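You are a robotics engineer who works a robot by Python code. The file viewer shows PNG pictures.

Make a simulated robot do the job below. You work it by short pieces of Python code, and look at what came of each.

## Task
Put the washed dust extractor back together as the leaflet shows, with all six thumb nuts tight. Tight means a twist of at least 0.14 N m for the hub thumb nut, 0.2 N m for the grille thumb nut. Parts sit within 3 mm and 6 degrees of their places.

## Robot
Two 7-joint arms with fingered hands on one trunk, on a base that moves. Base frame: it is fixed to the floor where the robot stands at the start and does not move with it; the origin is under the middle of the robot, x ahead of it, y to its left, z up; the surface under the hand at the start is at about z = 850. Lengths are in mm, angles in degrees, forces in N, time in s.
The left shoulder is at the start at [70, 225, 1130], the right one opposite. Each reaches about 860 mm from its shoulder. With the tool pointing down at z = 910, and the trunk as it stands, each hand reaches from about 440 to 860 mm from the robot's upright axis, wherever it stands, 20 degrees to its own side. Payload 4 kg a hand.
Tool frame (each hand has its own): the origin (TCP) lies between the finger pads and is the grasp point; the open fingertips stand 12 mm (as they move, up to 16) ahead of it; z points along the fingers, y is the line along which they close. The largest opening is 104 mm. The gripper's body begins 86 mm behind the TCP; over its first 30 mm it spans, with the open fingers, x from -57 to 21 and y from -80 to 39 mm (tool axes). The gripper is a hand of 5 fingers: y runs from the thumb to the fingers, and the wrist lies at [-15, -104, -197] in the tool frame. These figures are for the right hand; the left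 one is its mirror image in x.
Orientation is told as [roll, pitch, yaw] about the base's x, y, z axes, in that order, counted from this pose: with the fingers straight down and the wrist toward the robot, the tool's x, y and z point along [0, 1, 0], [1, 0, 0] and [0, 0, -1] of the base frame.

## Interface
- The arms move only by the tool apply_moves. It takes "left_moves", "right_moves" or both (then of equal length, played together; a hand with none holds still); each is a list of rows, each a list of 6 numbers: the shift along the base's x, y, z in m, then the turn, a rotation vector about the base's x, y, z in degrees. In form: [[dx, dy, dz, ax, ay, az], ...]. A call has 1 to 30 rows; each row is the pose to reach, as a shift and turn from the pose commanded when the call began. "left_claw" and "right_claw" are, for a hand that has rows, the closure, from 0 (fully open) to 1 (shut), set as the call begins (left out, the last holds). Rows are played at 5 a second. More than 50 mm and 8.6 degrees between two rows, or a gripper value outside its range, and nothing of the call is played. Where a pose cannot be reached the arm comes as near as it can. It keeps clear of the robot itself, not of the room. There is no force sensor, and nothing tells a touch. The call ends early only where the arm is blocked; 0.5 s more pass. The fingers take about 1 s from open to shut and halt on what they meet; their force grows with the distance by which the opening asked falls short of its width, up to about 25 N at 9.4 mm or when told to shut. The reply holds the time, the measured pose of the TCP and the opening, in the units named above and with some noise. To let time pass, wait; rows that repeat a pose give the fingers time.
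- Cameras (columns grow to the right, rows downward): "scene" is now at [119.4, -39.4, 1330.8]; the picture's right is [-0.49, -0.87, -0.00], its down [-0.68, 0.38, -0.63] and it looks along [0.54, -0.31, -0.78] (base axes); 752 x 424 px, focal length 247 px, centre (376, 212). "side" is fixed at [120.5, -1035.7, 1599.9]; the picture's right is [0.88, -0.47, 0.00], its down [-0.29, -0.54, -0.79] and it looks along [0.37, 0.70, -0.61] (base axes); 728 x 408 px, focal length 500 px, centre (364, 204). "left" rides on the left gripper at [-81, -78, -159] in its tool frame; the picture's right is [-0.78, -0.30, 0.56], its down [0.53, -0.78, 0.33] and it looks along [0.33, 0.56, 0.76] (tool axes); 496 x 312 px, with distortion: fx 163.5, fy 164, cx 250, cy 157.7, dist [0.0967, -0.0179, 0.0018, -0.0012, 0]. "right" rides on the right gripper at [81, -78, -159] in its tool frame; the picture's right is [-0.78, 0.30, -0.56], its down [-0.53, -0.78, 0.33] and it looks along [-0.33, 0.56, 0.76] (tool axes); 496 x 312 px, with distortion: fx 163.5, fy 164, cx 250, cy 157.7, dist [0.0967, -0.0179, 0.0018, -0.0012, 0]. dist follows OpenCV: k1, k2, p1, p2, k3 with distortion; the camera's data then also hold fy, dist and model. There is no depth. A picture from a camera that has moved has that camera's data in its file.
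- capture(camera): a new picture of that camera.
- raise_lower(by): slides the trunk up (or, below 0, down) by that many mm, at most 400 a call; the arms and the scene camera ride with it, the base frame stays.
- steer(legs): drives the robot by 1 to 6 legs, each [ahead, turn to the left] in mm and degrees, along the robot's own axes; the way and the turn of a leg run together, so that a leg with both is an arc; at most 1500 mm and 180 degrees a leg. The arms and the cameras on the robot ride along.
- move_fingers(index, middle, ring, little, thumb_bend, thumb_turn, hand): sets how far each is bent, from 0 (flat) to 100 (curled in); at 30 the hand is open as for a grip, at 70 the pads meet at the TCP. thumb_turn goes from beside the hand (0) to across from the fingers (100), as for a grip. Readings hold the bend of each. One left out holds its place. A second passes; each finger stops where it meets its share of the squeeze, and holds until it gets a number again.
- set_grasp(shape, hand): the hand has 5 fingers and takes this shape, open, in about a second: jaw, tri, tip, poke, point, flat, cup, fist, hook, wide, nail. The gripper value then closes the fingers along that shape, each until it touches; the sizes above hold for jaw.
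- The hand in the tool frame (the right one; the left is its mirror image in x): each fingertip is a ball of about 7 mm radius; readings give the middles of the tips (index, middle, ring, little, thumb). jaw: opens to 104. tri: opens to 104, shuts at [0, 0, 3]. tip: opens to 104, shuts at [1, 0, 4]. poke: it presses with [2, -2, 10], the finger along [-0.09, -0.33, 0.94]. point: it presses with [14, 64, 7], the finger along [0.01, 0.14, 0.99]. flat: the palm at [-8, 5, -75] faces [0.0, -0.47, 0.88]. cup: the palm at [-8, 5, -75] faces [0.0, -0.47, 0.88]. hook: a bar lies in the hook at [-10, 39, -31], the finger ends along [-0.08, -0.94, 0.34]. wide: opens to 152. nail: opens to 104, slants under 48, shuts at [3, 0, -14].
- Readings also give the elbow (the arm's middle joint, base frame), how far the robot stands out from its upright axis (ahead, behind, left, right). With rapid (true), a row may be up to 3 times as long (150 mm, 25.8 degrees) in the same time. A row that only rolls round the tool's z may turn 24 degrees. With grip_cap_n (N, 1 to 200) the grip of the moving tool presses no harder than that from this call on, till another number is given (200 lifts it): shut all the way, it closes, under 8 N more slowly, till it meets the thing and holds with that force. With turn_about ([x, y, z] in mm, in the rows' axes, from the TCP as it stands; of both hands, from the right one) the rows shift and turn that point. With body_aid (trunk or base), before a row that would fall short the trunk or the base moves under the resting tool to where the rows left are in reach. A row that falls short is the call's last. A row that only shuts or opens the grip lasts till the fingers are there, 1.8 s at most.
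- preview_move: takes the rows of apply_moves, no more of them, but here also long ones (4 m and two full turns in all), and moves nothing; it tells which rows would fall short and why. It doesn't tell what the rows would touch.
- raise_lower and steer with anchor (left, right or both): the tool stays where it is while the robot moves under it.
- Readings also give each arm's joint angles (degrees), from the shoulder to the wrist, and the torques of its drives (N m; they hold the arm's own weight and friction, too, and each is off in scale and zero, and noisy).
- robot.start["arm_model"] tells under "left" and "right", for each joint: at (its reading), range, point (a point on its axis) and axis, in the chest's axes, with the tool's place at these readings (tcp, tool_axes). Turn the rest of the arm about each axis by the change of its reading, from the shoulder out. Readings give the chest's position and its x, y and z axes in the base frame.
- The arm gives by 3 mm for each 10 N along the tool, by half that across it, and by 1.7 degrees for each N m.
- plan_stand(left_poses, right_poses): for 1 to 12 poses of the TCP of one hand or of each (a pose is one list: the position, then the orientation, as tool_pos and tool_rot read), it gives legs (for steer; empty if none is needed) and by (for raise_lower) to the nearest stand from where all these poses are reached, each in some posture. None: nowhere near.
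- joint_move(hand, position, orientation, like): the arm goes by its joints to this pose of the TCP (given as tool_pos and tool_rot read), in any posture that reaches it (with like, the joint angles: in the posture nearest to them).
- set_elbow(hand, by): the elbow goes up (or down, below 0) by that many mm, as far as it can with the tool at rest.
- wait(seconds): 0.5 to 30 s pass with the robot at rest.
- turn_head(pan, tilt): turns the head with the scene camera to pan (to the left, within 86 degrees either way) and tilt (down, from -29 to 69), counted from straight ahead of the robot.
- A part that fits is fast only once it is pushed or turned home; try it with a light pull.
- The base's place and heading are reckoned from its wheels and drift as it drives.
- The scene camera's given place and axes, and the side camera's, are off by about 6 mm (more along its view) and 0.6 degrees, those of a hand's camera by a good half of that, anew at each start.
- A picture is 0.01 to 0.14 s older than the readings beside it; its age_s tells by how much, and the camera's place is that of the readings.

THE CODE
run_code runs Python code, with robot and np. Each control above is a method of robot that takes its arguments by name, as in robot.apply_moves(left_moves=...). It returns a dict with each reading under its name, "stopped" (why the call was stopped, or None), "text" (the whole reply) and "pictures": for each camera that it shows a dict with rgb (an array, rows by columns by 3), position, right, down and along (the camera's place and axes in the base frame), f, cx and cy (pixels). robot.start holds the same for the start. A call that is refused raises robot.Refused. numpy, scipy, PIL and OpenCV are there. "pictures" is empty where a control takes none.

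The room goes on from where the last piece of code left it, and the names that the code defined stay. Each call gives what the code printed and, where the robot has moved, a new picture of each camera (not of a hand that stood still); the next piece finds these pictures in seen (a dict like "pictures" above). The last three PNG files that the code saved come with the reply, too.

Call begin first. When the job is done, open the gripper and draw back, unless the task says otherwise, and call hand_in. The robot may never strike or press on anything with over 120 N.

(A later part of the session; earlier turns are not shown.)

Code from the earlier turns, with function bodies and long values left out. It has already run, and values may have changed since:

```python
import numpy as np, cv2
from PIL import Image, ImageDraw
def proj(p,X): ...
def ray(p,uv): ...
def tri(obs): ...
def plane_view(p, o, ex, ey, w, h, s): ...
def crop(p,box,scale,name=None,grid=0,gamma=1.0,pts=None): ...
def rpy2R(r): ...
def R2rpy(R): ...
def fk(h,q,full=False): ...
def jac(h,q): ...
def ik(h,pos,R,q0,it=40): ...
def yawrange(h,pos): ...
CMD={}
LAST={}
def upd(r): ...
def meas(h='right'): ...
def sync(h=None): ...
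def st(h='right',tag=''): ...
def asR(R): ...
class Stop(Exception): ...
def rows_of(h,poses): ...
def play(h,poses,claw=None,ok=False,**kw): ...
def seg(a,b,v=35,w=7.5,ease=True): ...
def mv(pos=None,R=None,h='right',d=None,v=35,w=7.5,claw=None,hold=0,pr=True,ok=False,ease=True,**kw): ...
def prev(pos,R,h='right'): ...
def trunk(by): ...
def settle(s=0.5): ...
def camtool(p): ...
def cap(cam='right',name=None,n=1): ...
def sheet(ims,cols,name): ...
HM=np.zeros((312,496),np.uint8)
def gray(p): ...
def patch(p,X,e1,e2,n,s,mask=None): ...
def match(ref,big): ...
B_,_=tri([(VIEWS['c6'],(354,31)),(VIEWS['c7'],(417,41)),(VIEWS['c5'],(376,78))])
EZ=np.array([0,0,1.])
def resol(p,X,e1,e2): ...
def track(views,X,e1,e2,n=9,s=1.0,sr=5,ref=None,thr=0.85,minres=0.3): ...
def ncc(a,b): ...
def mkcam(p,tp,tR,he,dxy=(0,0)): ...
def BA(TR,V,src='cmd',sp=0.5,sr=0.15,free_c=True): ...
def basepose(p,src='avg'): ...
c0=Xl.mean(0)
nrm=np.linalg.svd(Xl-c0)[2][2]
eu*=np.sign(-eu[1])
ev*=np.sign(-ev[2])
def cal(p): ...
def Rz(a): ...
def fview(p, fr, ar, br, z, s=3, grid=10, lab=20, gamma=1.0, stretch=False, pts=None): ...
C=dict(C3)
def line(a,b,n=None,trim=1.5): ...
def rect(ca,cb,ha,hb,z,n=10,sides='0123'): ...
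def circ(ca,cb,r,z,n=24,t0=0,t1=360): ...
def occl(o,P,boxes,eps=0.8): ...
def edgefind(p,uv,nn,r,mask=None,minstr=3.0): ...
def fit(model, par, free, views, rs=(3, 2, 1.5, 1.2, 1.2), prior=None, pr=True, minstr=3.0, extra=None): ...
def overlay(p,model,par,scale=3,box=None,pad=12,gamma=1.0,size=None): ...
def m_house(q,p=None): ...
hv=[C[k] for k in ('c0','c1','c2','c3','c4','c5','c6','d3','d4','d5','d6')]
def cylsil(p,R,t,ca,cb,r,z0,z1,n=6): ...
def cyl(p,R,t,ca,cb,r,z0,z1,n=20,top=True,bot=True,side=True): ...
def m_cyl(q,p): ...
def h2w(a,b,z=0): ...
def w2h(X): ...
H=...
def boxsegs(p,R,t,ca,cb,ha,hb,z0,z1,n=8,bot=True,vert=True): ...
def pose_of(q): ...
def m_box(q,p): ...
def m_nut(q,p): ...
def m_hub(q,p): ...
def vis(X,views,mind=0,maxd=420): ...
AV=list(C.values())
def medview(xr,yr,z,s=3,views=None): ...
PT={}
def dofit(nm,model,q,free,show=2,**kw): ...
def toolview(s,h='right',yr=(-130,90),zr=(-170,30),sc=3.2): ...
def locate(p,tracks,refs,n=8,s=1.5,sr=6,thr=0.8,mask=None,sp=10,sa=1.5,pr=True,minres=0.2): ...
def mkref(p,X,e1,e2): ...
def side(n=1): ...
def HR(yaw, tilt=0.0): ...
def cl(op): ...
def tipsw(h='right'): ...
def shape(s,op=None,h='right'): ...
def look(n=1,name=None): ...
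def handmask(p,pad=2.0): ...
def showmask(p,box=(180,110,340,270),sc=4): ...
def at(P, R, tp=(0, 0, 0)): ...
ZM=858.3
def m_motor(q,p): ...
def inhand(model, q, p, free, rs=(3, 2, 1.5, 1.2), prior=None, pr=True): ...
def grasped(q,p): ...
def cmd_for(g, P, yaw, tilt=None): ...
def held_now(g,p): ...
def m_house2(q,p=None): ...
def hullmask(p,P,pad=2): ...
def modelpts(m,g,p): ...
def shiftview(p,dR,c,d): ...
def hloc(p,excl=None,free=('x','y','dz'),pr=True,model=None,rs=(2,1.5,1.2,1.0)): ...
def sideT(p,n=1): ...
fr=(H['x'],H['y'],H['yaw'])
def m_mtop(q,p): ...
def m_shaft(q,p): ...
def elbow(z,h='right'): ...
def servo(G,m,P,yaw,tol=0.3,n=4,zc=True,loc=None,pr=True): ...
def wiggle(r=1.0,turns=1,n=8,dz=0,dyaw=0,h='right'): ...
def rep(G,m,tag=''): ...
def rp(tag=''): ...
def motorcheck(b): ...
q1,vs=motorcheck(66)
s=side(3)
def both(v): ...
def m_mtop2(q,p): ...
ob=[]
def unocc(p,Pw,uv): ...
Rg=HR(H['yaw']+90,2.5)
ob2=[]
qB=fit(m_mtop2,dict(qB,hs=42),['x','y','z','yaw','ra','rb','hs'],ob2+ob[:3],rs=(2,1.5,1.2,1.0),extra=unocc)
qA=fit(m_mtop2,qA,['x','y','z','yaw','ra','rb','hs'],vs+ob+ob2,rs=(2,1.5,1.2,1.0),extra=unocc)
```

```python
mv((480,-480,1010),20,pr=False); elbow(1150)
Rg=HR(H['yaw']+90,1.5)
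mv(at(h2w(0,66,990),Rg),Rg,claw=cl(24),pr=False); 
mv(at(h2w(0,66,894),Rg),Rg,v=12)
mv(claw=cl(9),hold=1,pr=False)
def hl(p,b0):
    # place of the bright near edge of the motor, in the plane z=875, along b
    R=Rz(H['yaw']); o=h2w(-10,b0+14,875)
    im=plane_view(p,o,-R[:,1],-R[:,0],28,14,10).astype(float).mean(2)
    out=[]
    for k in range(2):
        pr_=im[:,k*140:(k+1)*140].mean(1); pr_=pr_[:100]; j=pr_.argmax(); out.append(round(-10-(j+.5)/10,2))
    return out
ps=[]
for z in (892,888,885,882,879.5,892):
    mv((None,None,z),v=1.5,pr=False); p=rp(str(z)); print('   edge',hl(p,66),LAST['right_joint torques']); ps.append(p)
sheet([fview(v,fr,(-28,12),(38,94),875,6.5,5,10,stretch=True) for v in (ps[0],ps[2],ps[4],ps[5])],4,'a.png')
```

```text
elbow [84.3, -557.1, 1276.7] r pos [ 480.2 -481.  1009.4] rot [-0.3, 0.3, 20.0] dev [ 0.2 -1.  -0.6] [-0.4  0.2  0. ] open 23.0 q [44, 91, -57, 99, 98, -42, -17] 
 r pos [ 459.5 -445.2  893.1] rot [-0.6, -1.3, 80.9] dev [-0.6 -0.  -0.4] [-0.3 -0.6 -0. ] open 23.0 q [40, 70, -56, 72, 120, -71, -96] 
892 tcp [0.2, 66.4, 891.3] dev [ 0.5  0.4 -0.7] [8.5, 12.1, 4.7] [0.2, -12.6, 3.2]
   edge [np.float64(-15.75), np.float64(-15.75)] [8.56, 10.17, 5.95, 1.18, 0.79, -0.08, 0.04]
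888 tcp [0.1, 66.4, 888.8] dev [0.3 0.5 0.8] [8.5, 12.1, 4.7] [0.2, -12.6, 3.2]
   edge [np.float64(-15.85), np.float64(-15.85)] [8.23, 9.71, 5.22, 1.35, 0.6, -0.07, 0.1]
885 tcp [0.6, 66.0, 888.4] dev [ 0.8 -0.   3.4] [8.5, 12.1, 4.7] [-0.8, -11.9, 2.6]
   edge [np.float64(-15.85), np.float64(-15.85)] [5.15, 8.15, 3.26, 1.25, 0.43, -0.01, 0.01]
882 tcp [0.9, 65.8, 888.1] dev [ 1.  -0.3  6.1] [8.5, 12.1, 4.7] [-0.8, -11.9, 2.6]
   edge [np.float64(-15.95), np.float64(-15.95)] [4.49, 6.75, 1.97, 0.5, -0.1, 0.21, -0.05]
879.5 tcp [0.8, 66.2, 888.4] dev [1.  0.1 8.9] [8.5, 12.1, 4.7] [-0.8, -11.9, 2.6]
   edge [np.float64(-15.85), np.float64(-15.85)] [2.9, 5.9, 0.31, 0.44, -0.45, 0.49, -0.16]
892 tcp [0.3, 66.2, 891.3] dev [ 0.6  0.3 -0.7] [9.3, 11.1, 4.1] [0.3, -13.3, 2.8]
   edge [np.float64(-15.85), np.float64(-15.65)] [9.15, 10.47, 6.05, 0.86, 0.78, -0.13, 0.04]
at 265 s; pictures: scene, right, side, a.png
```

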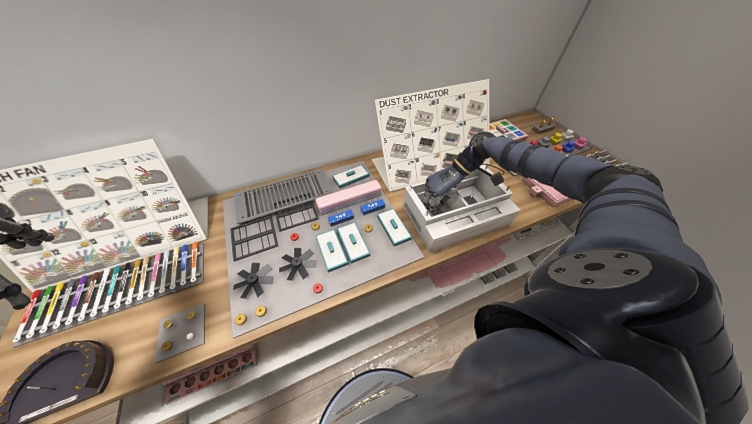

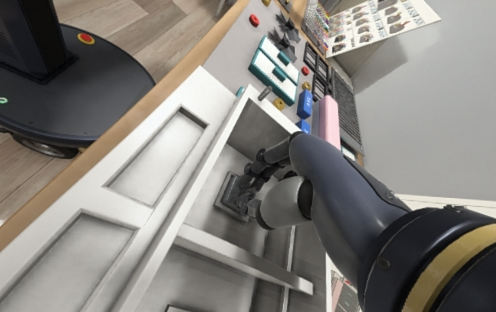

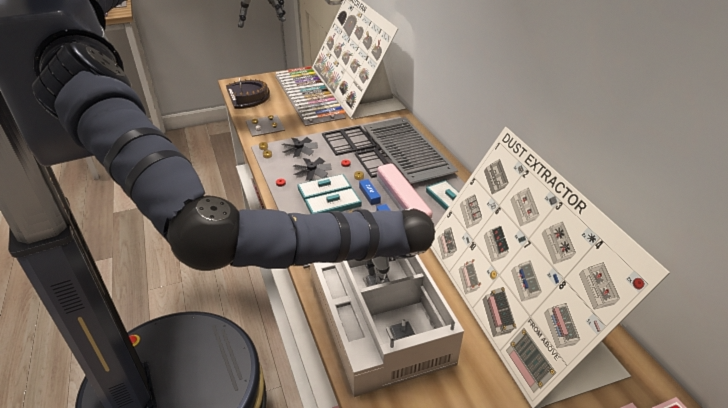

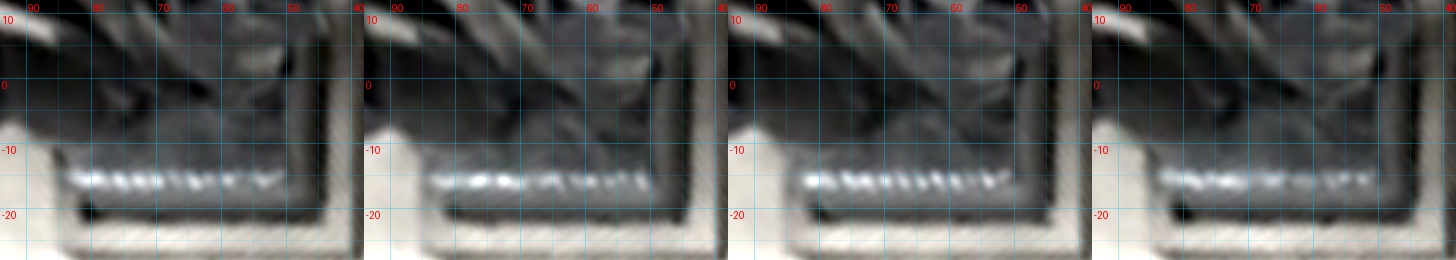

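```python
PT['motA']=qA; PT['motB']=qB
mv(claw=cl(24),pr=False); mv(d=(0,0,110),v=15,pr=False)
mv((520,-200,990),20,pr=False)
iv=[]
for pos,y in (((600,-70,935),(0,-25,10)),((585,-90,925),(25,-15,10)),((570,-60,925),(0,0,10)),((560,20,930),(10,-25,50)),((590,50,935),(0,0,35))):
    t_=prev(pos,y)
    if 'every row' not in t_: print(t_[:200]); continue
    mv(pos,y,pr=False); iv.append(look(2))
st()
def zoom(p,X,rad,size=480,gamma=0.55):
    P=np.array(X)+rad*np.array([[np.cos(a),np.sin(a),0] for a in np.linspace(0,6.28,12)]); uv=proj(p,np.vstack([P,P+[0,0,8],P-[0,0,8]]))
    lo=np.maximum(uv.min(0),0).astype(int); hi=np.minimum(uv.max(0),p['rgb'].shape[1::-1]).astype(int)
    if (hi-lo).min()<4: return Image.new('RGB',(10,10))
    return crop(p,(*lo,*hi),size/(hi-lo).max(),gamma=gamma)
sheet([zoom(v,(507,-2,868),55) for v in iv]+[zoom(iv[-1],(518.7,115,868),55)],3,'a.png')
```

```text
r pos [589.4  50.  934.6] rot [-0.4, 0.1, 35.1] dev [-0.6  0.  -0.4] [-0.4 -0.1  0.1] open 23.7 q [67, 16, -83, 82, 46, -57, 37]
at 280 s; pictures: scene, right, side, a.png
```

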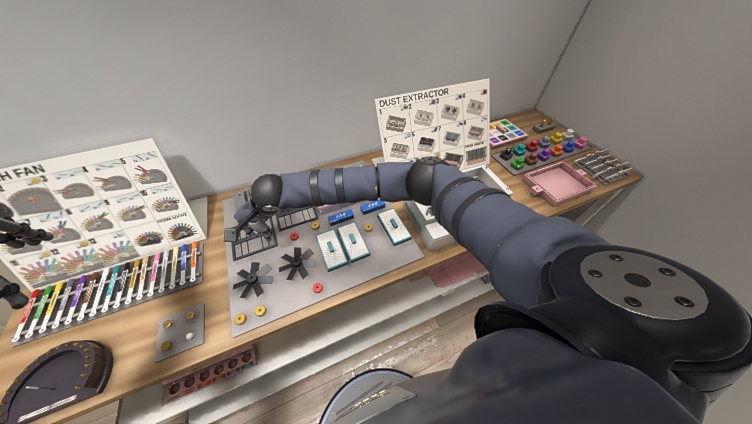

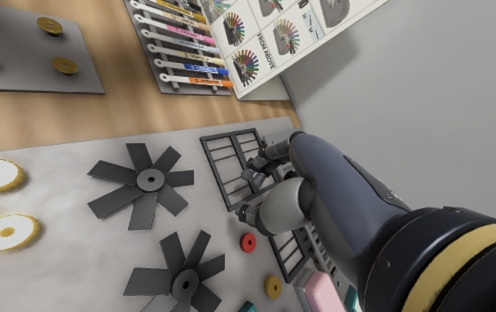

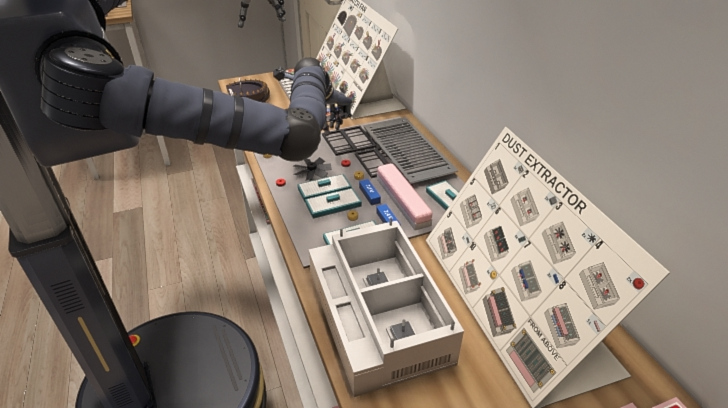

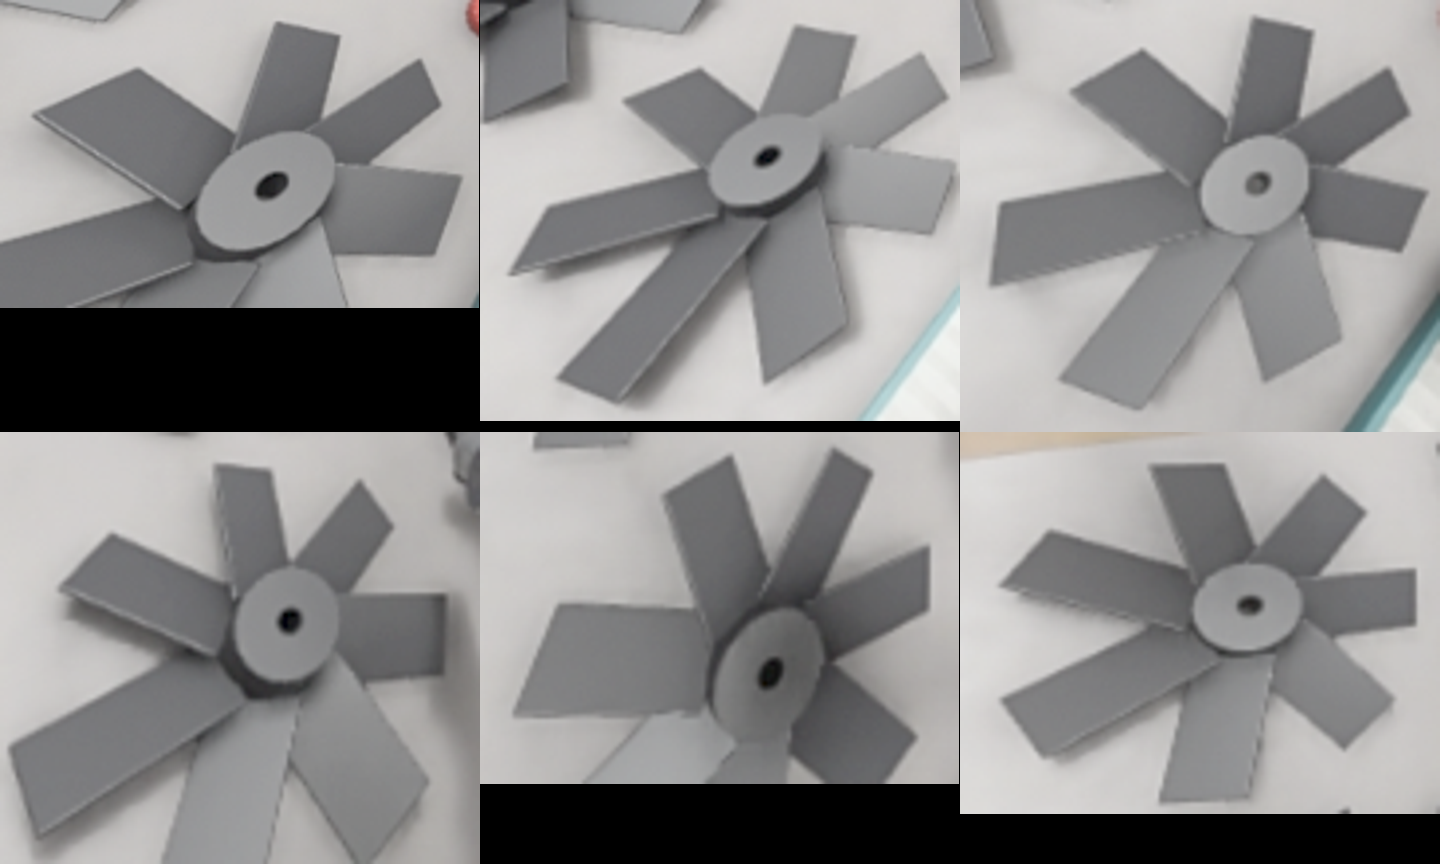

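```python
def m_imp(q,p):
    R,t=pose_of(q); s=circ(0,0,13,q['h'],24)+circ(0,0,3,q['h'],10)
    for k in range(7):
        Rk=Rz(k*360/7); A=lambda r,sg:Rk@np.array([r,sg*q['hw'],q['zc']+sg*q['dz']])
        s+=[line(A(22,1),A(q['R'],1),6),line(A(22,-1),A(q['R'],-1),6),line(A(q['R'],1),A(q['R'],-1),5)]
    return R,t,s,[]
ivs=iv+[C[k] for k in('c10','c12','c13','c14','d0')]
for v in iv: v['cam']='right'
best=None
for sg in (1,-1):
    q=dict(x=507.17,y=-2.17,z=ZM,h=17.1,yaw=-17,hw=7.5,zc=6,dz=4*sg,R=48)
    q=fit(m_imp,q,['x','y','yaw','hw','zc','dz','R','h'],ivs,rs=(4,3,2,1.5,1.2))
    if best is None or q['_res']<best['_res']: best=q
PT['i2']=best
PT['i1']=fit(m_imp,dict(best,x=518.7,y=115.3,yaw=-17),['x','y','yaw','hw','zc','dz','R','h'],[iv[-1]]+[C[k] for k in('c9','c12','c13','c14','c15')],rs=(4,3,2,1.5,1.2))
sheet([overlay(iv[1],m_imp,PT['i2'],size=480,gamma=0.55),overlay(iv[3],m_imp,PT['i2'],size=480,gamma=0.55),overlay(iv[4],m_imp,PT['i1'],size=480,gamma=0.55)],3,'a.png')
```

```text
x=507.01(0.02) y=-2.16(0.02) yaw=-18.51(0.02) hw=9.79(0.02) zc=4.84(0.07) dz=3.86(0.05) R=51.49(0.03) h=17.47(0.08) n 1373 res 0.18
x=507.01(0.02) y=-2.16(0.02) yaw=-18.51(0.02) hw=9.79(0.02) zc=4.83(0.07) dz=3.86(0.05) R=51.49(0.03) h=17.48(0.08) n 1374 res 0.18
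x=518.43(0.04) y=114.95(0.05) yaw=-18.56(0.04) hw=9.79(0.03) zc=4.83(0.11) dz=4.01(0.08) R=51.40(0.05) h=17.54(0.15) n 819 res 0.12
at 280 s; pictures: a.png
```

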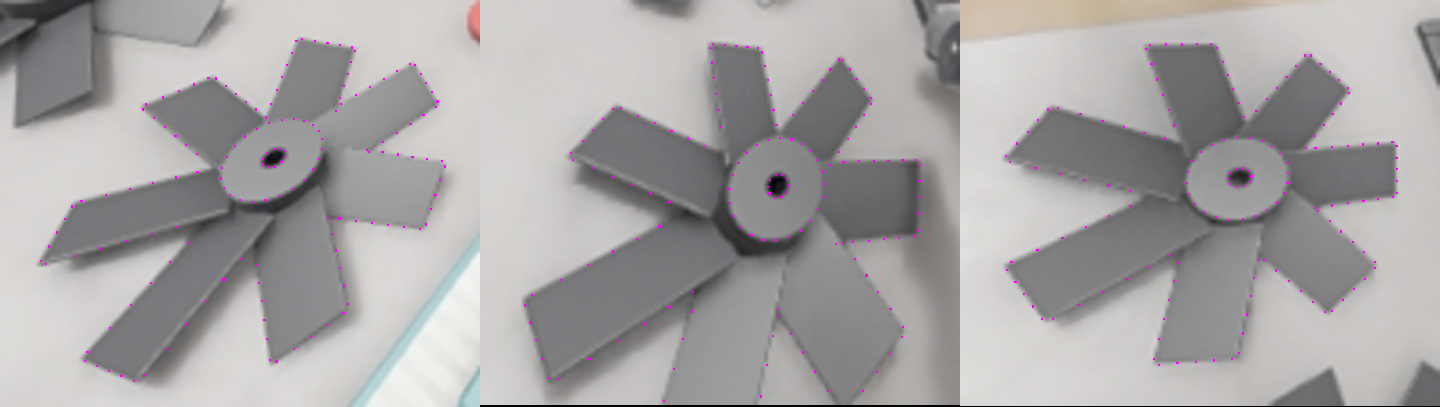

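```python
for q0,ks in ((dict(x=422.98,y=56.15,yaw=27.65),('c9','c12','c13','c14','c15','d2')),(dict(x=417.96,y=-232.44,yaw=21.8),('c5','c6','c7','c8','c9','d2'))):
    fit(m_mtop2,dict(q0,z=ZM,ha=16.43,hs=42,ra=0,rb=0),['x','y','z','yaw','ra','rb','hs'],[C[k] for k in ks],rs=(2,1.5,1.2,1.0))
ims=[]
for b,vv in ((66,[vs[0],ob[0],ob[2],ob[3],ob2[3],ob2[4]]),(-66,ob2+[ob[2]])):
    for v in vv:
        X=h2w(0,b,890); d=X-v['position']; d[2]=0; d/=np.linalg.norm(d); rt=np.cross(d,EZ)
        im=Image.fromarray(plane_view(v,X-rt*10+[0,0,24],rt,-EZ,20,48,10)); dr=ImageDraw.Draw(im,'RGBA')
        for u in(-2.9,2.9): dr.line([(100+u*10,0),(100+u*10,480)],fill=(255,0,255,130))
        for z in (876,904): dr.line([(0,(914-z)*10),(200,(914-z)*10)],fill=(0,255,255,130))
        dr.text((2,2),'az %d el %d'%(np.degrees(np.arctan2(d[1],d[0]))-H['yaw'],np.degrees(np.arcsin((v['position']-X)[2]/np.linalg.norm(v['position']-X)))),fill='red')
        ims.append(im)
sheet(ims,6,'a.png')
```

```text
x=422.92(0.06) y=56.28(0.07) z=858.14(0.09) yaw=27.72(0.17) ra=0.42(0.16) rb=-0.01(0.13) hs=43.74(0.26) n 414 res 0.15
x=417.91(0.05) y=-232.25(0.06) z=858.37(0.14) yaw=21.79(0.15) ra=0.76(0.15) rb=-0.13(0.11) hs=43.73(0.32) n 460 res 0.14
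at 280 s; pictures: a.png
```

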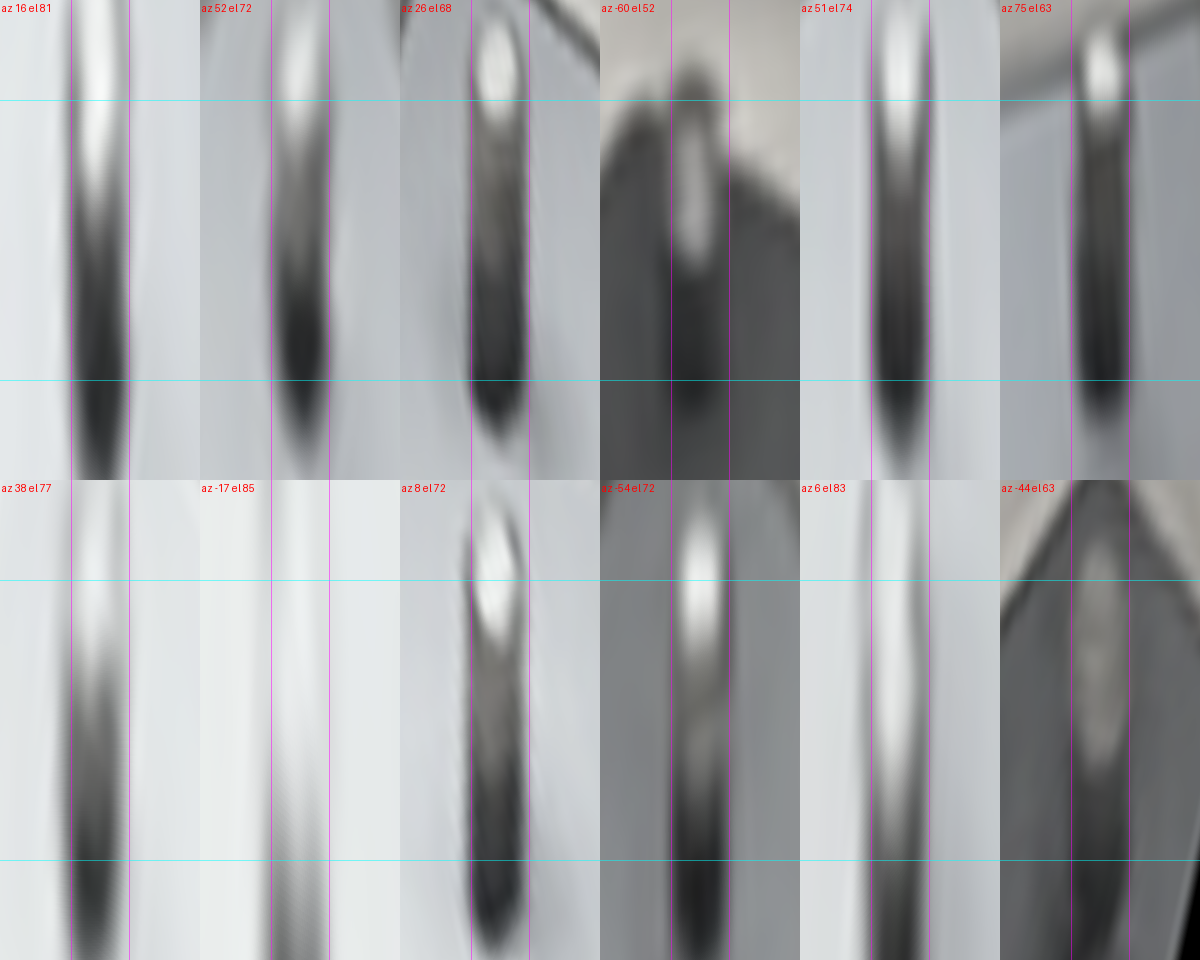

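```python
def m_floor(q,p):
    R,t,s,b=m_house(H,p); o=R.T@(p['position']-t); s=[]
    for sg in(1,-1):
        s+=rect(0,sg*65.8,63,62.1,q['zf'],12)
    return R,t,s,b
fit(m_floor,dict(zf=860),['zf'],hv,rs=(2,1.5,1.2))
def m_pf(q,p):
    R,t,s,b=m_house(H,p); s=[]; o=R.T@(p['position']-t)
    for sg in(1,-1):
        v_=[o[0]>60,o[1]<sg*66-60,o[0]<-60,o[1]>sg*66+60]
        s+=rect(0,sg*66,24,24,q['zf'],8,''.join(str(i) for i in range(4) if v_[i]))
    return R,t,s+[line((0,0,0),(0,0,5),2)],b
fit(m_pf,dict(zf=860),['zf'],hv,rs=(1.5,1.2))
q=PT['i2']; Rg=HR(q['yaw']+25.7,1.5)
mv((q['x'],q['y'],930),Rg,claw=cl(38))
mv(at((q['x'],q['y'],ZM+32),Rg,(0,-1.0,3.4)),Rg,v=15)
p=look(2); q2=fit(m_imp,q,['x','y','yaw'],[p],rs=(3,2,1.5,1.2)); overlay(p,m_imp,q,size=450,gamma=0.55).save('a.png')
```

```text
zf=860.47(0.10) n 412 res 0.16
zf=859.78(0.19) n 122 res 0.20
 r pos [507.5  -2.7 930.7] rot [-0.2, -1.7, 7.4] dev [ 0.5 -0.5  0.7] [-0.2 -0.2  0.2] open 37.1 q [59, 23, -83, 108, 24, -83, 76] 
 r pos [507.9  -1.8 893.2] rot [-0.2, -1.5, 7.7] dev [ 0.2  0.3 -0.1] [-0.2 -0.   0.5] open 37.1 q [57, 22, -86, 104, 21, -79, 77] 
x=506.78(0.08) y=-1.71(0.07) yaw=-18.60(0.12) n 111 res 0.12
at 283 s; pictures: scene, right, side, a.png
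```

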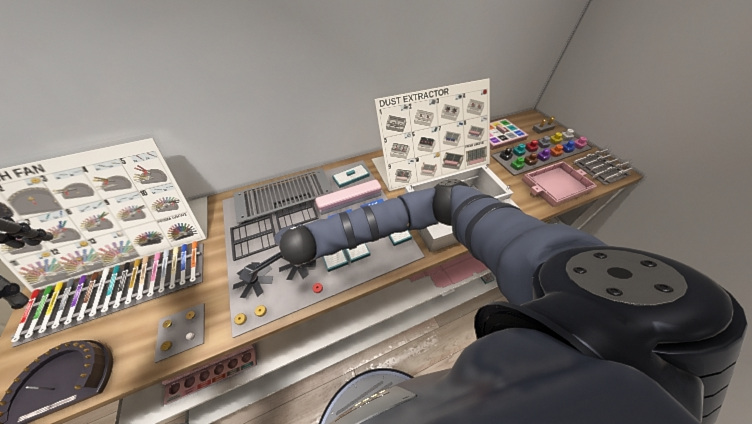

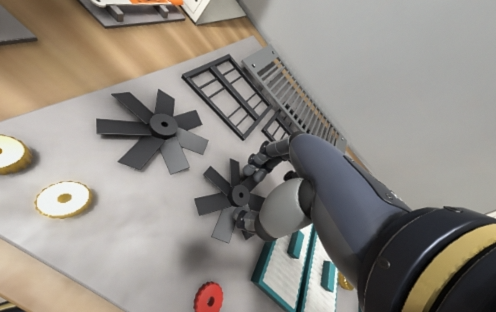

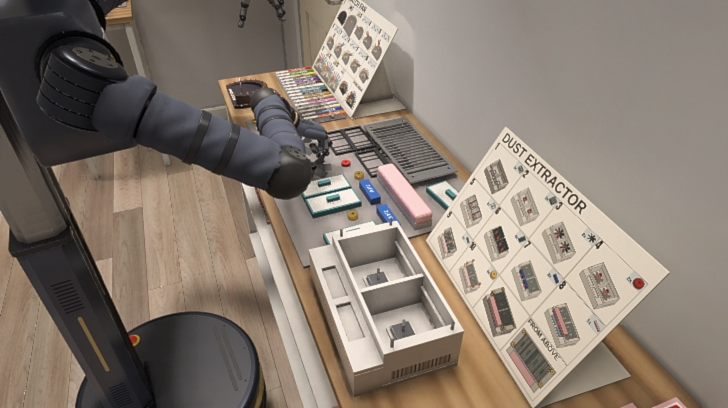

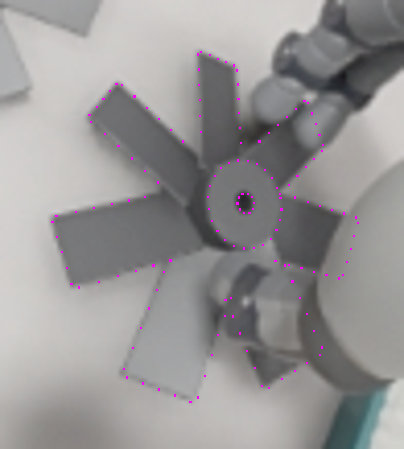

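```python
def pickimp(nm,Rg):
    q=PT[nm]
    mv(at((q['x'],q['y'],ZM+19),Rg,(0,-1.0,3.4)),Rg,v=5,pr=False)
    p=look(); q2=fit(m_imp,q,['x','y','yaw'],[p],rs=(2,1.5,1.2)); print('rel',p['TR'].T@(np.array([q2['x'],q2['y'],ZM+19])-p['TP']))
    mv(d=(0,0,-4.0),v=2,pr=False); p=look(); print('dev',p['TP']-CMD['right'][0],p['TP'])
    mv(claw=1.0,grip_cap_n=8,hold=2); print(LAST['right_fingertips'])
    p0=look(); q2=fit(m_imp,q,['x','y','yaw'],[p0],rs=(2,1.5,1.2))
    G=grasped(q2,p0); G['ra']=G['rb']=0; print({k:round(G[k],2) for k in('x','y','z','yaw')})
    mv(d=(0,0,24),v=6,pr=False)
    p=look(2); G1,m=inhand(m_imp,G,p,['x','y','z','yaw','ra','rb'],prior=dict(z=1,ra=5,rb=5))
    return G1,m,p
G,m,p=pickimp('i2',Rg); overlay(p,m,G,size=450,gamma=0.55).save('a.png')
```

```text
x=506.23(0.07) y=-1.53(0.08) yaw=-18.44(0.13) n 103 res 0.12
rel [ 1.4 -1.5  2.9]
dev [0.4 0.2 1.1] [508.1  -2.  877.4]
 r pos [509.   -2.1 878.1] rot [-0.2, -1.5, 7.6] dev [1.3 0.  1.8] [-0.2 -0.   0.4] open 16.5 q [55, 22, -86, 102, 19, -77, 77] 
[[9.0, 14.1, 5.1], [-9.2, 15.1, 4.3], [-24.9, -6.5, -55.0], [-35.9, -8.6, -61.5], [0.0, -21.4, 2.3]]
x=506.04(0.11) y=-1.26(0.11) yaw=-15.05(0.28) n 65 res 0.23
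{'x': np.float64(-2.27), 'y': np.float64(0.54), 'z': np.float64(-19.04), 'yaw': np.float64(-15.05)}
x=-1.98(0.20) y=0.25(0.18) z=-18.73(0.34) yaw=-12.62(0.22) ra=-0.75(0.48) rb=-1.26(0.39) n 84 res 0.13
at 288 s; pictures: scene, right, side, a.png
```

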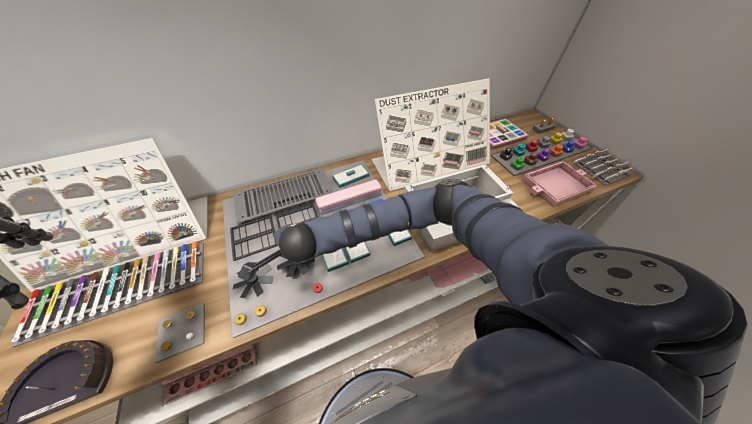

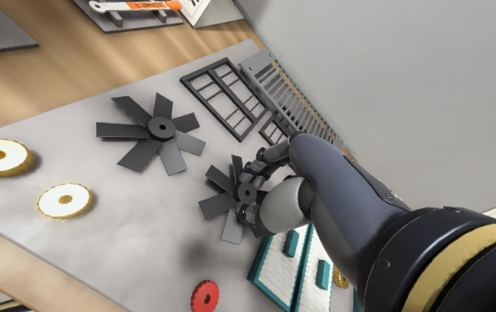

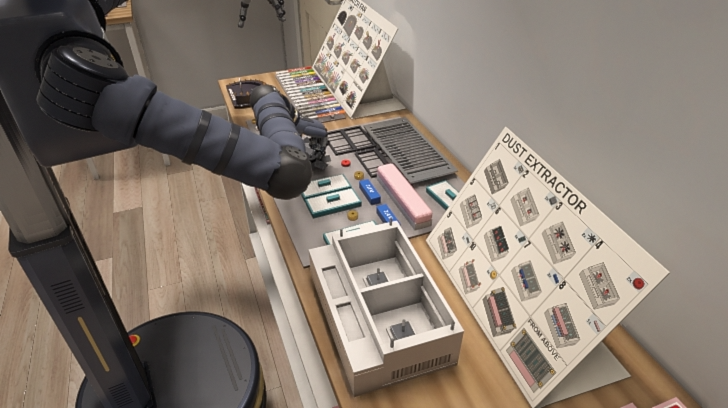

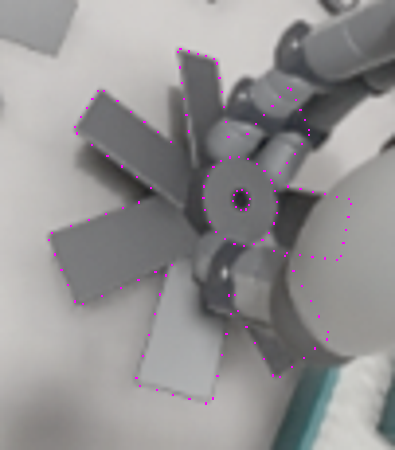

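```python
Bo=B_-nrm*((B_-c0)@nrm)
def leafcell(u,v,w=100,h=85,s=7.4):
    X=Bo+(u+w/2)*eu+(v+h/2)*ev; c=[]
    for p in AV+ob+ob2+vs:
        b=patch(p,X,eu,ev,5,7,p.get('mask',HM))
        if b is not None: c.append((resol(p,X,eu,ev),p))
    c.sort(key=lambda a:-a[0]); print([round(a[0],2) for a in c[:5]])
    im=np.mean([plane_view(p,Bo+u*eu+v*ev,eu,ev,w,h,s).astype(float) for _,p in c[:4]],0)
    im=im+1.2*(im-cv2.GaussianBlur(im,(0,0),6)); return np.clip(im,0,255).astype(np.uint8)
sheet([leafcell(208,34),leafcell(12,122)],2,'a.png')
```

```text
[np.float64(0.58), np.float64(0.54), np.float64(0.54), np.float64(0.51), np.float64(0.51)]
[np.float64(0.62), np.float64(0.61), np.float64(0.59), np.float64(0.59), np.float64(0.59)]
at 288 s; pictures: a.png
```

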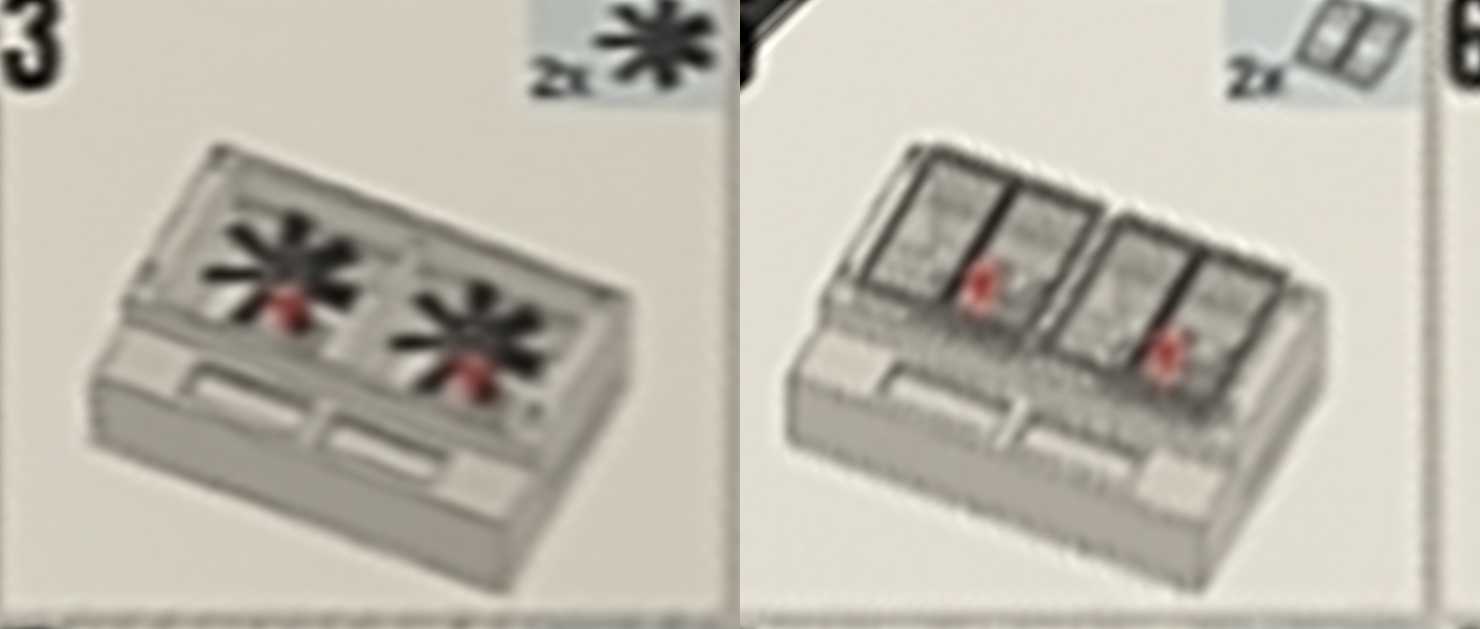

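```python
IY=H['yaw']+12.86
SHAFT={-66:(-0.3,-65.4),66:(0.5,66.5)}
mv(d=(0,0,95),v=20,pr=False)
c,Rc=cmd_for(G,h2w(*SHAFT[-66],975),IY); mv(c,Rc)
p=look(2); G1,m=inhand(m_imp,G,p,['x','y','z','yaw','ra','rb'],prior=dict(z=0.5,ra=3,rb=3))
c,Rc=cmd_for(G1,h2w(*SHAFT[-66],950),IY); mv(c,Rc,v=15,pr=False)
p=look(2); G,m=inhand(m_imp,G1,p,['x','y','z','yaw','ra','rb'],prior=dict(z=0.3,ra=2,rb=2))
p=servo(G,m,h2w(*SHAFT[-66],950),IY,tol=1.0,n=2)
mv(d=(0,0,-41),v=8,pr=False)
p=servo(G,m,h2w(*SHAFT[-66],908.5),IY,tol=0.4)
G1,m=inhand(m_imp,G,p,['x','y','z','yaw','ra','rb'],prior=dict(z=0.3,ra=2,rb=2))
sheet([overlay(p,m,G1,size=450,gamma=0.6),overlay(p,m_house2,H,size=700)],2,'a.png')
```

```text
r pos [ 440.9 -577.2  995.1] rot [0.4, -0.6, 23.7] dev [-0.6 -2.4  1.9] [-0.4 -0.1 -0.1] open 16.5 q [56, 95, -74, 84, 126, -44, -52] 
x=-1.33(0.18) y=-0.13(0.17) z=-19.28(0.28) yaw=-13.13(0.21) ra=-1.03(0.45) rb=-1.09(0.39) n 85 res 0.09
x=-1.31(0.17) y=-0.12(0.17) z=-19.42(0.23) yaw=-13.05(0.23) ra=-0.86(0.46) rb=-1.09(0.42) n 81 res 0.10
 servo err [1.16, 0.68, 0.64] yaw -0.33 tilt [-0.01, -0.22]
 servo err [-0.66, 0.31, 0.89] yaw 0.10 tilt [0.04, -0.25]
 servo err [-0.8, -0.75, -1.19] yaw 0.21 tilt [-0.04, -0.29]
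 servo err [0.07, 0.2, 0.28] yaw 0.16 tilt [0.05, -0.33]
x=-1.31(0.18) y=-0.17(0.18) z=-19.49(0.23) yaw=-13.15(0.21) ra=-1.03(0.45) rb=-1.07(0.46) n 83 res 0.10
at 298 s; pictures: scene, right, side, a.png
```

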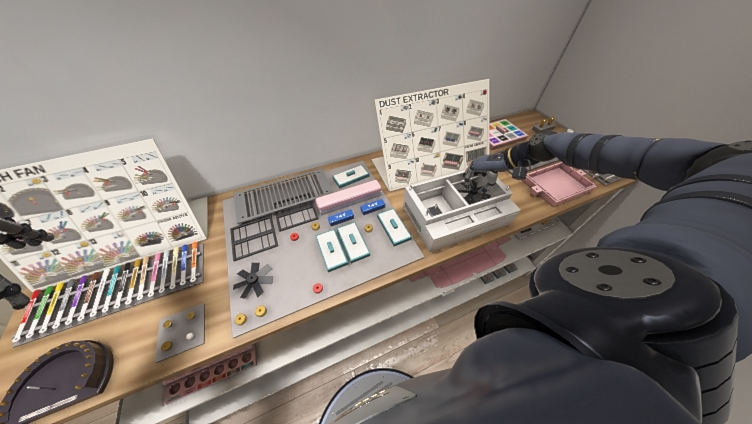

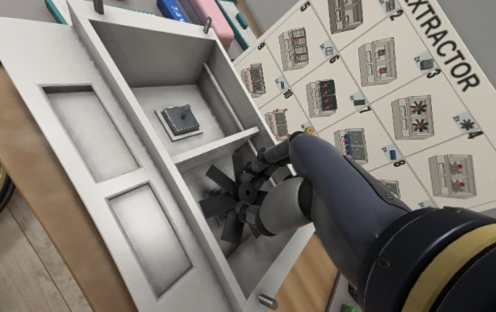

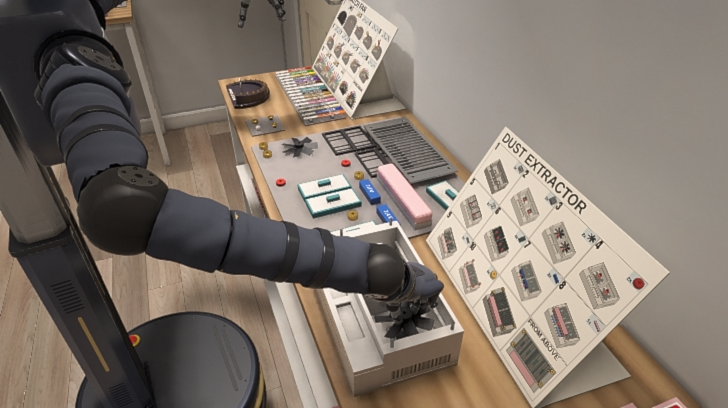

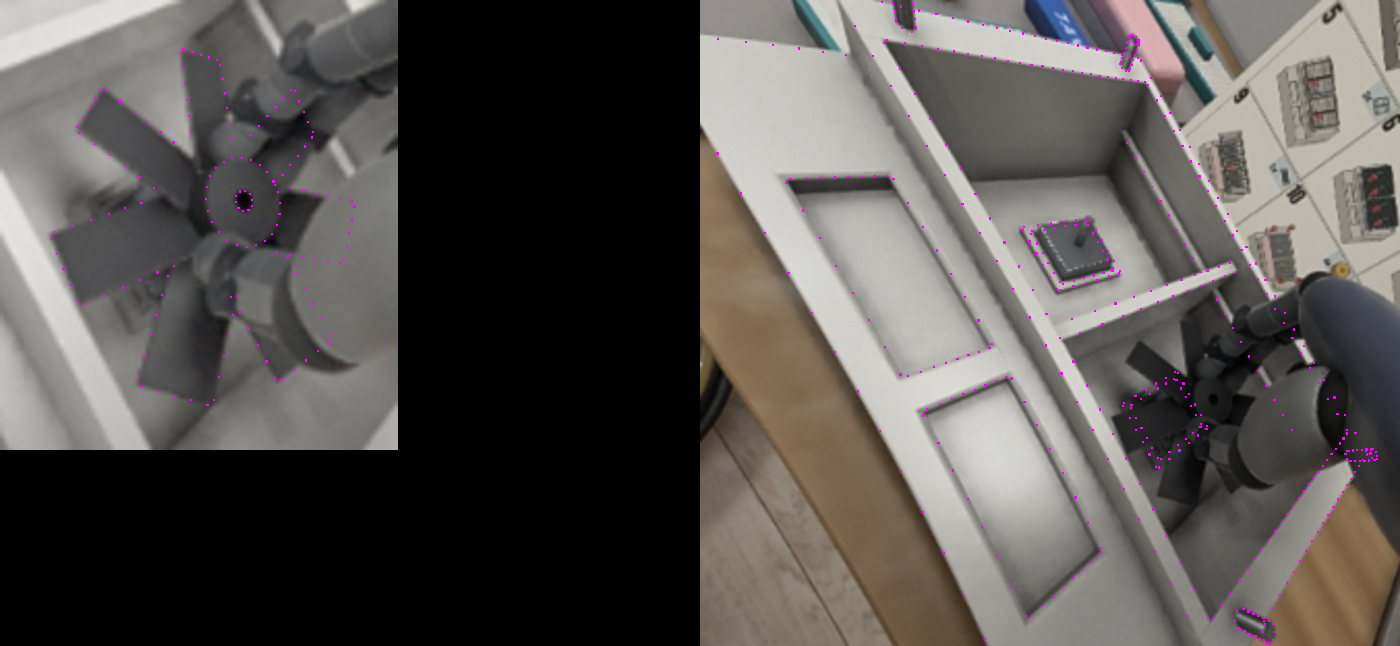

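```python
def repi(G,model,tag='',free=('x','y','z','yaw','ra','rb')):
    p=look(); G1,m=inhand(model,G,p,list(free),prior=dict(z=1,ra=4,rb=4),pr=False); p=hloc(p,modelpts(m,G1,p),pr=False); X,e=held_now(G1,p)
    dev=p['TP']-CMD['right'][0]
    print(tag,np.round(w2h(X),2).tolist(),e,'dev',dev,'inhand',np.round([G1[k] for k in 'xyz'],1).tolist(),'res %.2f'%G1['_res'],'open',LAST['right_opening']); return p,G1,X,dev
for dz in (3,2,2):
    mv(d=(0,0,-dz),v=1.5,pr=False); p,G1,X,dev=repi(G,m_imp)
    if dev[2]>1.8: break
```

```text
[-0.51, -65.44, 904.86] [ 3.6  0.2 -0.1] dev [-0.4  0.3  0.2] inhand [-1.2, -0.2, -19.7] res 0.10 open 16.5
 [-0.09, -65.84, 903.22] [ 4.   0.3 -2.2] dev [-0.1  0.   0.8] inhand [-1.2, -0.4, -19.9] res 0.11 open 15.7
 [0.12, -65.59, 900.28] [ 2.9  0.1 -1.6] dev [ 0.3  0.1 -0.3] inhand [-1.3, -0.2, -19.8] res 0.11 open 15.9
at 301 s; pictures: scene, right, side
```

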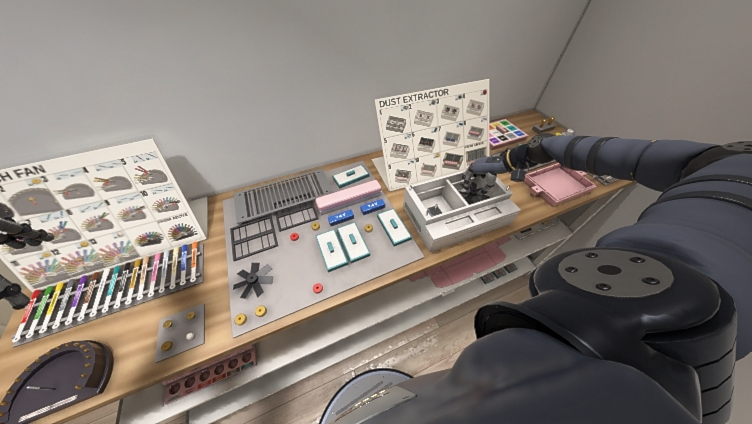

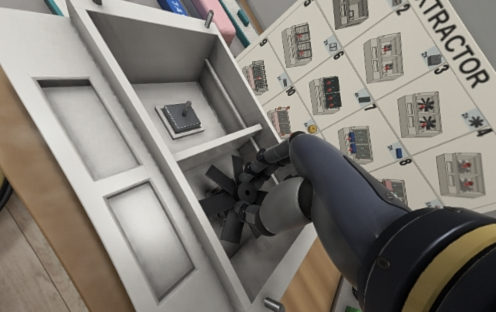

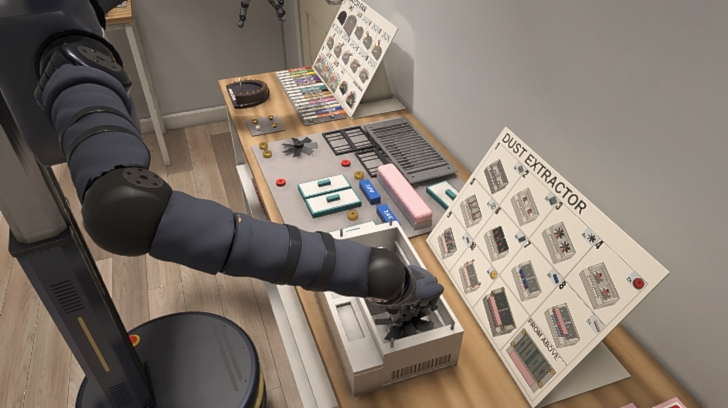

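```python
G=G1
for dz in (5,6,6,4,3,2,2):
    mv(d=(0,0,-dz),v=2,pr=False); p,G1,X,dev=repi(G,m_imp)
    if dev[2]>2.2: break
overlay(p,inhand(m_imp,G1,p,[])[1],G1,size=450,gamma=0.6).save('a.png')
```

```text
[-0.11, -65.66, 895.04] [ 2.8 -0.  -1.9] dev [-0.1  0.1 -0.5] inhand [-1.3, -0.3, -19.8] res 0.09 open 15.9
 [-0.09, -65.77, 889.67] [ 2.7  0.  -1.9] dev [-0.1 -0.1  0.1] inhand [-1.3, -0.2, -19.8] res 0.12 open 15.9
 [-0.35, -66.79, 882.84] [ 3.8  0.2 -1.8] dev [-0.6 -0.8 -0.7] inhand [-1.2, -0.5, -19.8] res 0.12 open 15.9
 [-0.28, -66.7, 880.03] [ 3.7  0.3 -1.9] dev [-0.4 -0.6  0.4] inhand [-1.3, -0.5, -19.8] res 0.12 open 15.9
 [0.27, -66.5, 876.67] [ 3.9  0.1 -1.1] dev [ 0.  -0.6  0.4] inhand [-1.1, -0.5, -20.1] res 0.12 open 15.9
 [0.31, -66.44, 876.53] [ 3.8 -0.1 -0. ] dev [ 0.3 -0.7  1.8] inhand [-1.4, -0.3, -19.7] res 0.09 open 16.9
 [0.14, -66.35, 876.33] [3.4 0.  0.2] dev [ 0.3 -0.8  3.6] inhand [-1.5, 0.0, -19.6] res 0.09 open 16.9
at 308 s; pictures: scene, right, side, a.png
```

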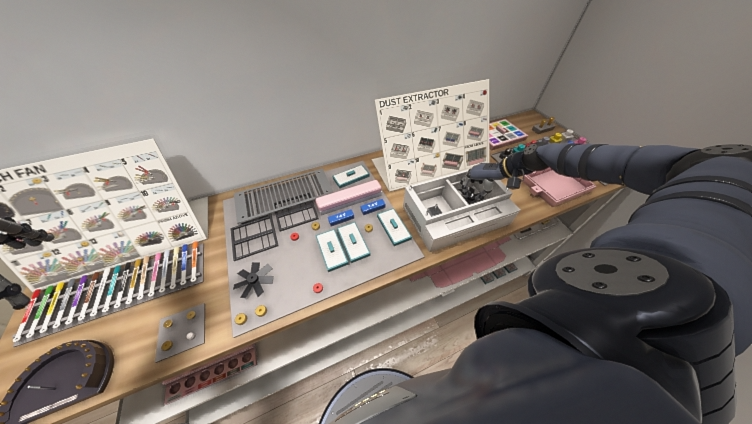

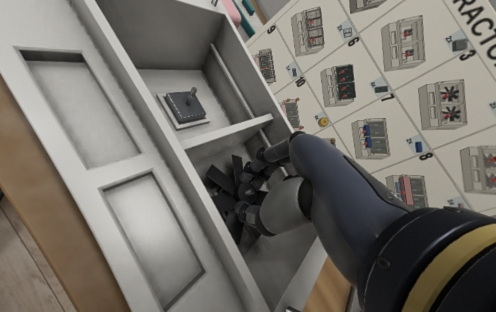

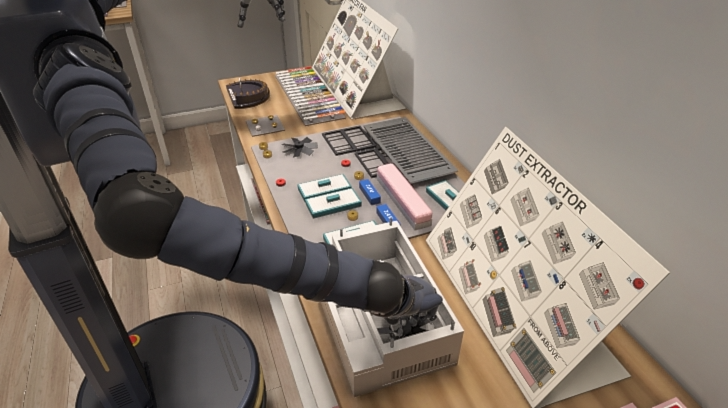

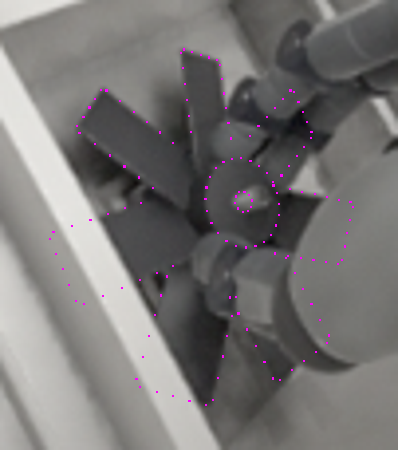

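```python
IMP={-66:dict(G1,x=X[0],y=X[1],z=X[2],yaw=3.4,ra=0,rb=0)}
mv(d=(0,0,3),v=2,pr=False); mv(claw=cl(33),hold=1,pr=False); mv(d=(0,0,20),v=6,pr=False); mv(d=(0,0,90),v=20,pr=False)
q=PT['i1']; Rg=HR(q['yaw']+25.7,1.5)
mv((500,-200,1000),15,claw=cl(38),pr=False)
mv((q['x'],q['y'],950),Rg)
mv(at((q['x'],q['y'],ZM+32),Rg,(0,-1.0,3.4)),Rg,v=15)
p=look(2); q2=fit(m_imp,q,['x','y','yaw'],[p],rs=(3,2,1.5,1.2)); a=overlay(p,m_imp,q,size=450,gamma=0.55)
if q2['_res']<0.2 and np.hypot(q2['x']-q['x'],q2['y']-q['y'])<1.5:
    G,m,p=pickimp('i1',Rg)
    sheet([a,overlay(p,m,G,size=450,gamma=0.55)],2,'a.png')
else: a.save('a.png')
```

```text
r pos [518.2 114.1 949.3] rot [-0.3, -1.0, 7.5] dev [-0.2 -0.9 -0.7] [-0.4  0.5  0.3] open 36.3 q [58, 2, -78, 90, 21, -88, 72] 
 r pos [518.9 114.  894.1] rot [-0.3, -1.0, 7.6] dev [-0.2 -1.   0.8] [-0.4  0.5  0.4] open 36.3 q [54, 2, -82, 85, 17, -81, 74] 
x=518.81(0.08) y=115.10(0.07) yaw=-18.60(0.12) n 110 res 0.12
x=518.54(0.08) y=114.77(0.08) yaw=-18.54(0.14) n 101 res 0.19
rel [ 0.1 -0.5  3.8]
dev [-0.5  0.   0.8] [518.6 115.  877.1]
 r pos [516.9 115.3 876.4] rot [-0.1, -1.1, 7.5] dev [-2.2  0.3  0.1] [-0.2  0.4  0.4] open 17.6 q [53, 1, -82, 83, 16, -79, 74] 
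[[9.2, 16.4, 4.2], [-8.9, 17.1, 4.7], [-25.5, -6.7, -55.7], [-36.1, -7.9, -62.0], [0.5, -18.9, 3.6]]
x=518.11(0.10) y=115.48(0.09) yaw=-13.78(0.24) n 74 res 0.16
{'x': np.float64(0.14), 'y': np.float64(0.02), 'z': np.float64(-18.7), 'yaw': np.float64(-13.78)}
x=0.18(0.21) y=0.07(0.18) z=-18.15(0.37) yaw=-13.24(0.21) ra=-0.91(0.47) rb=-0.12(0.38) n 82 res 0.11
at 326 s; pictures: scene, right, side, a.png
```

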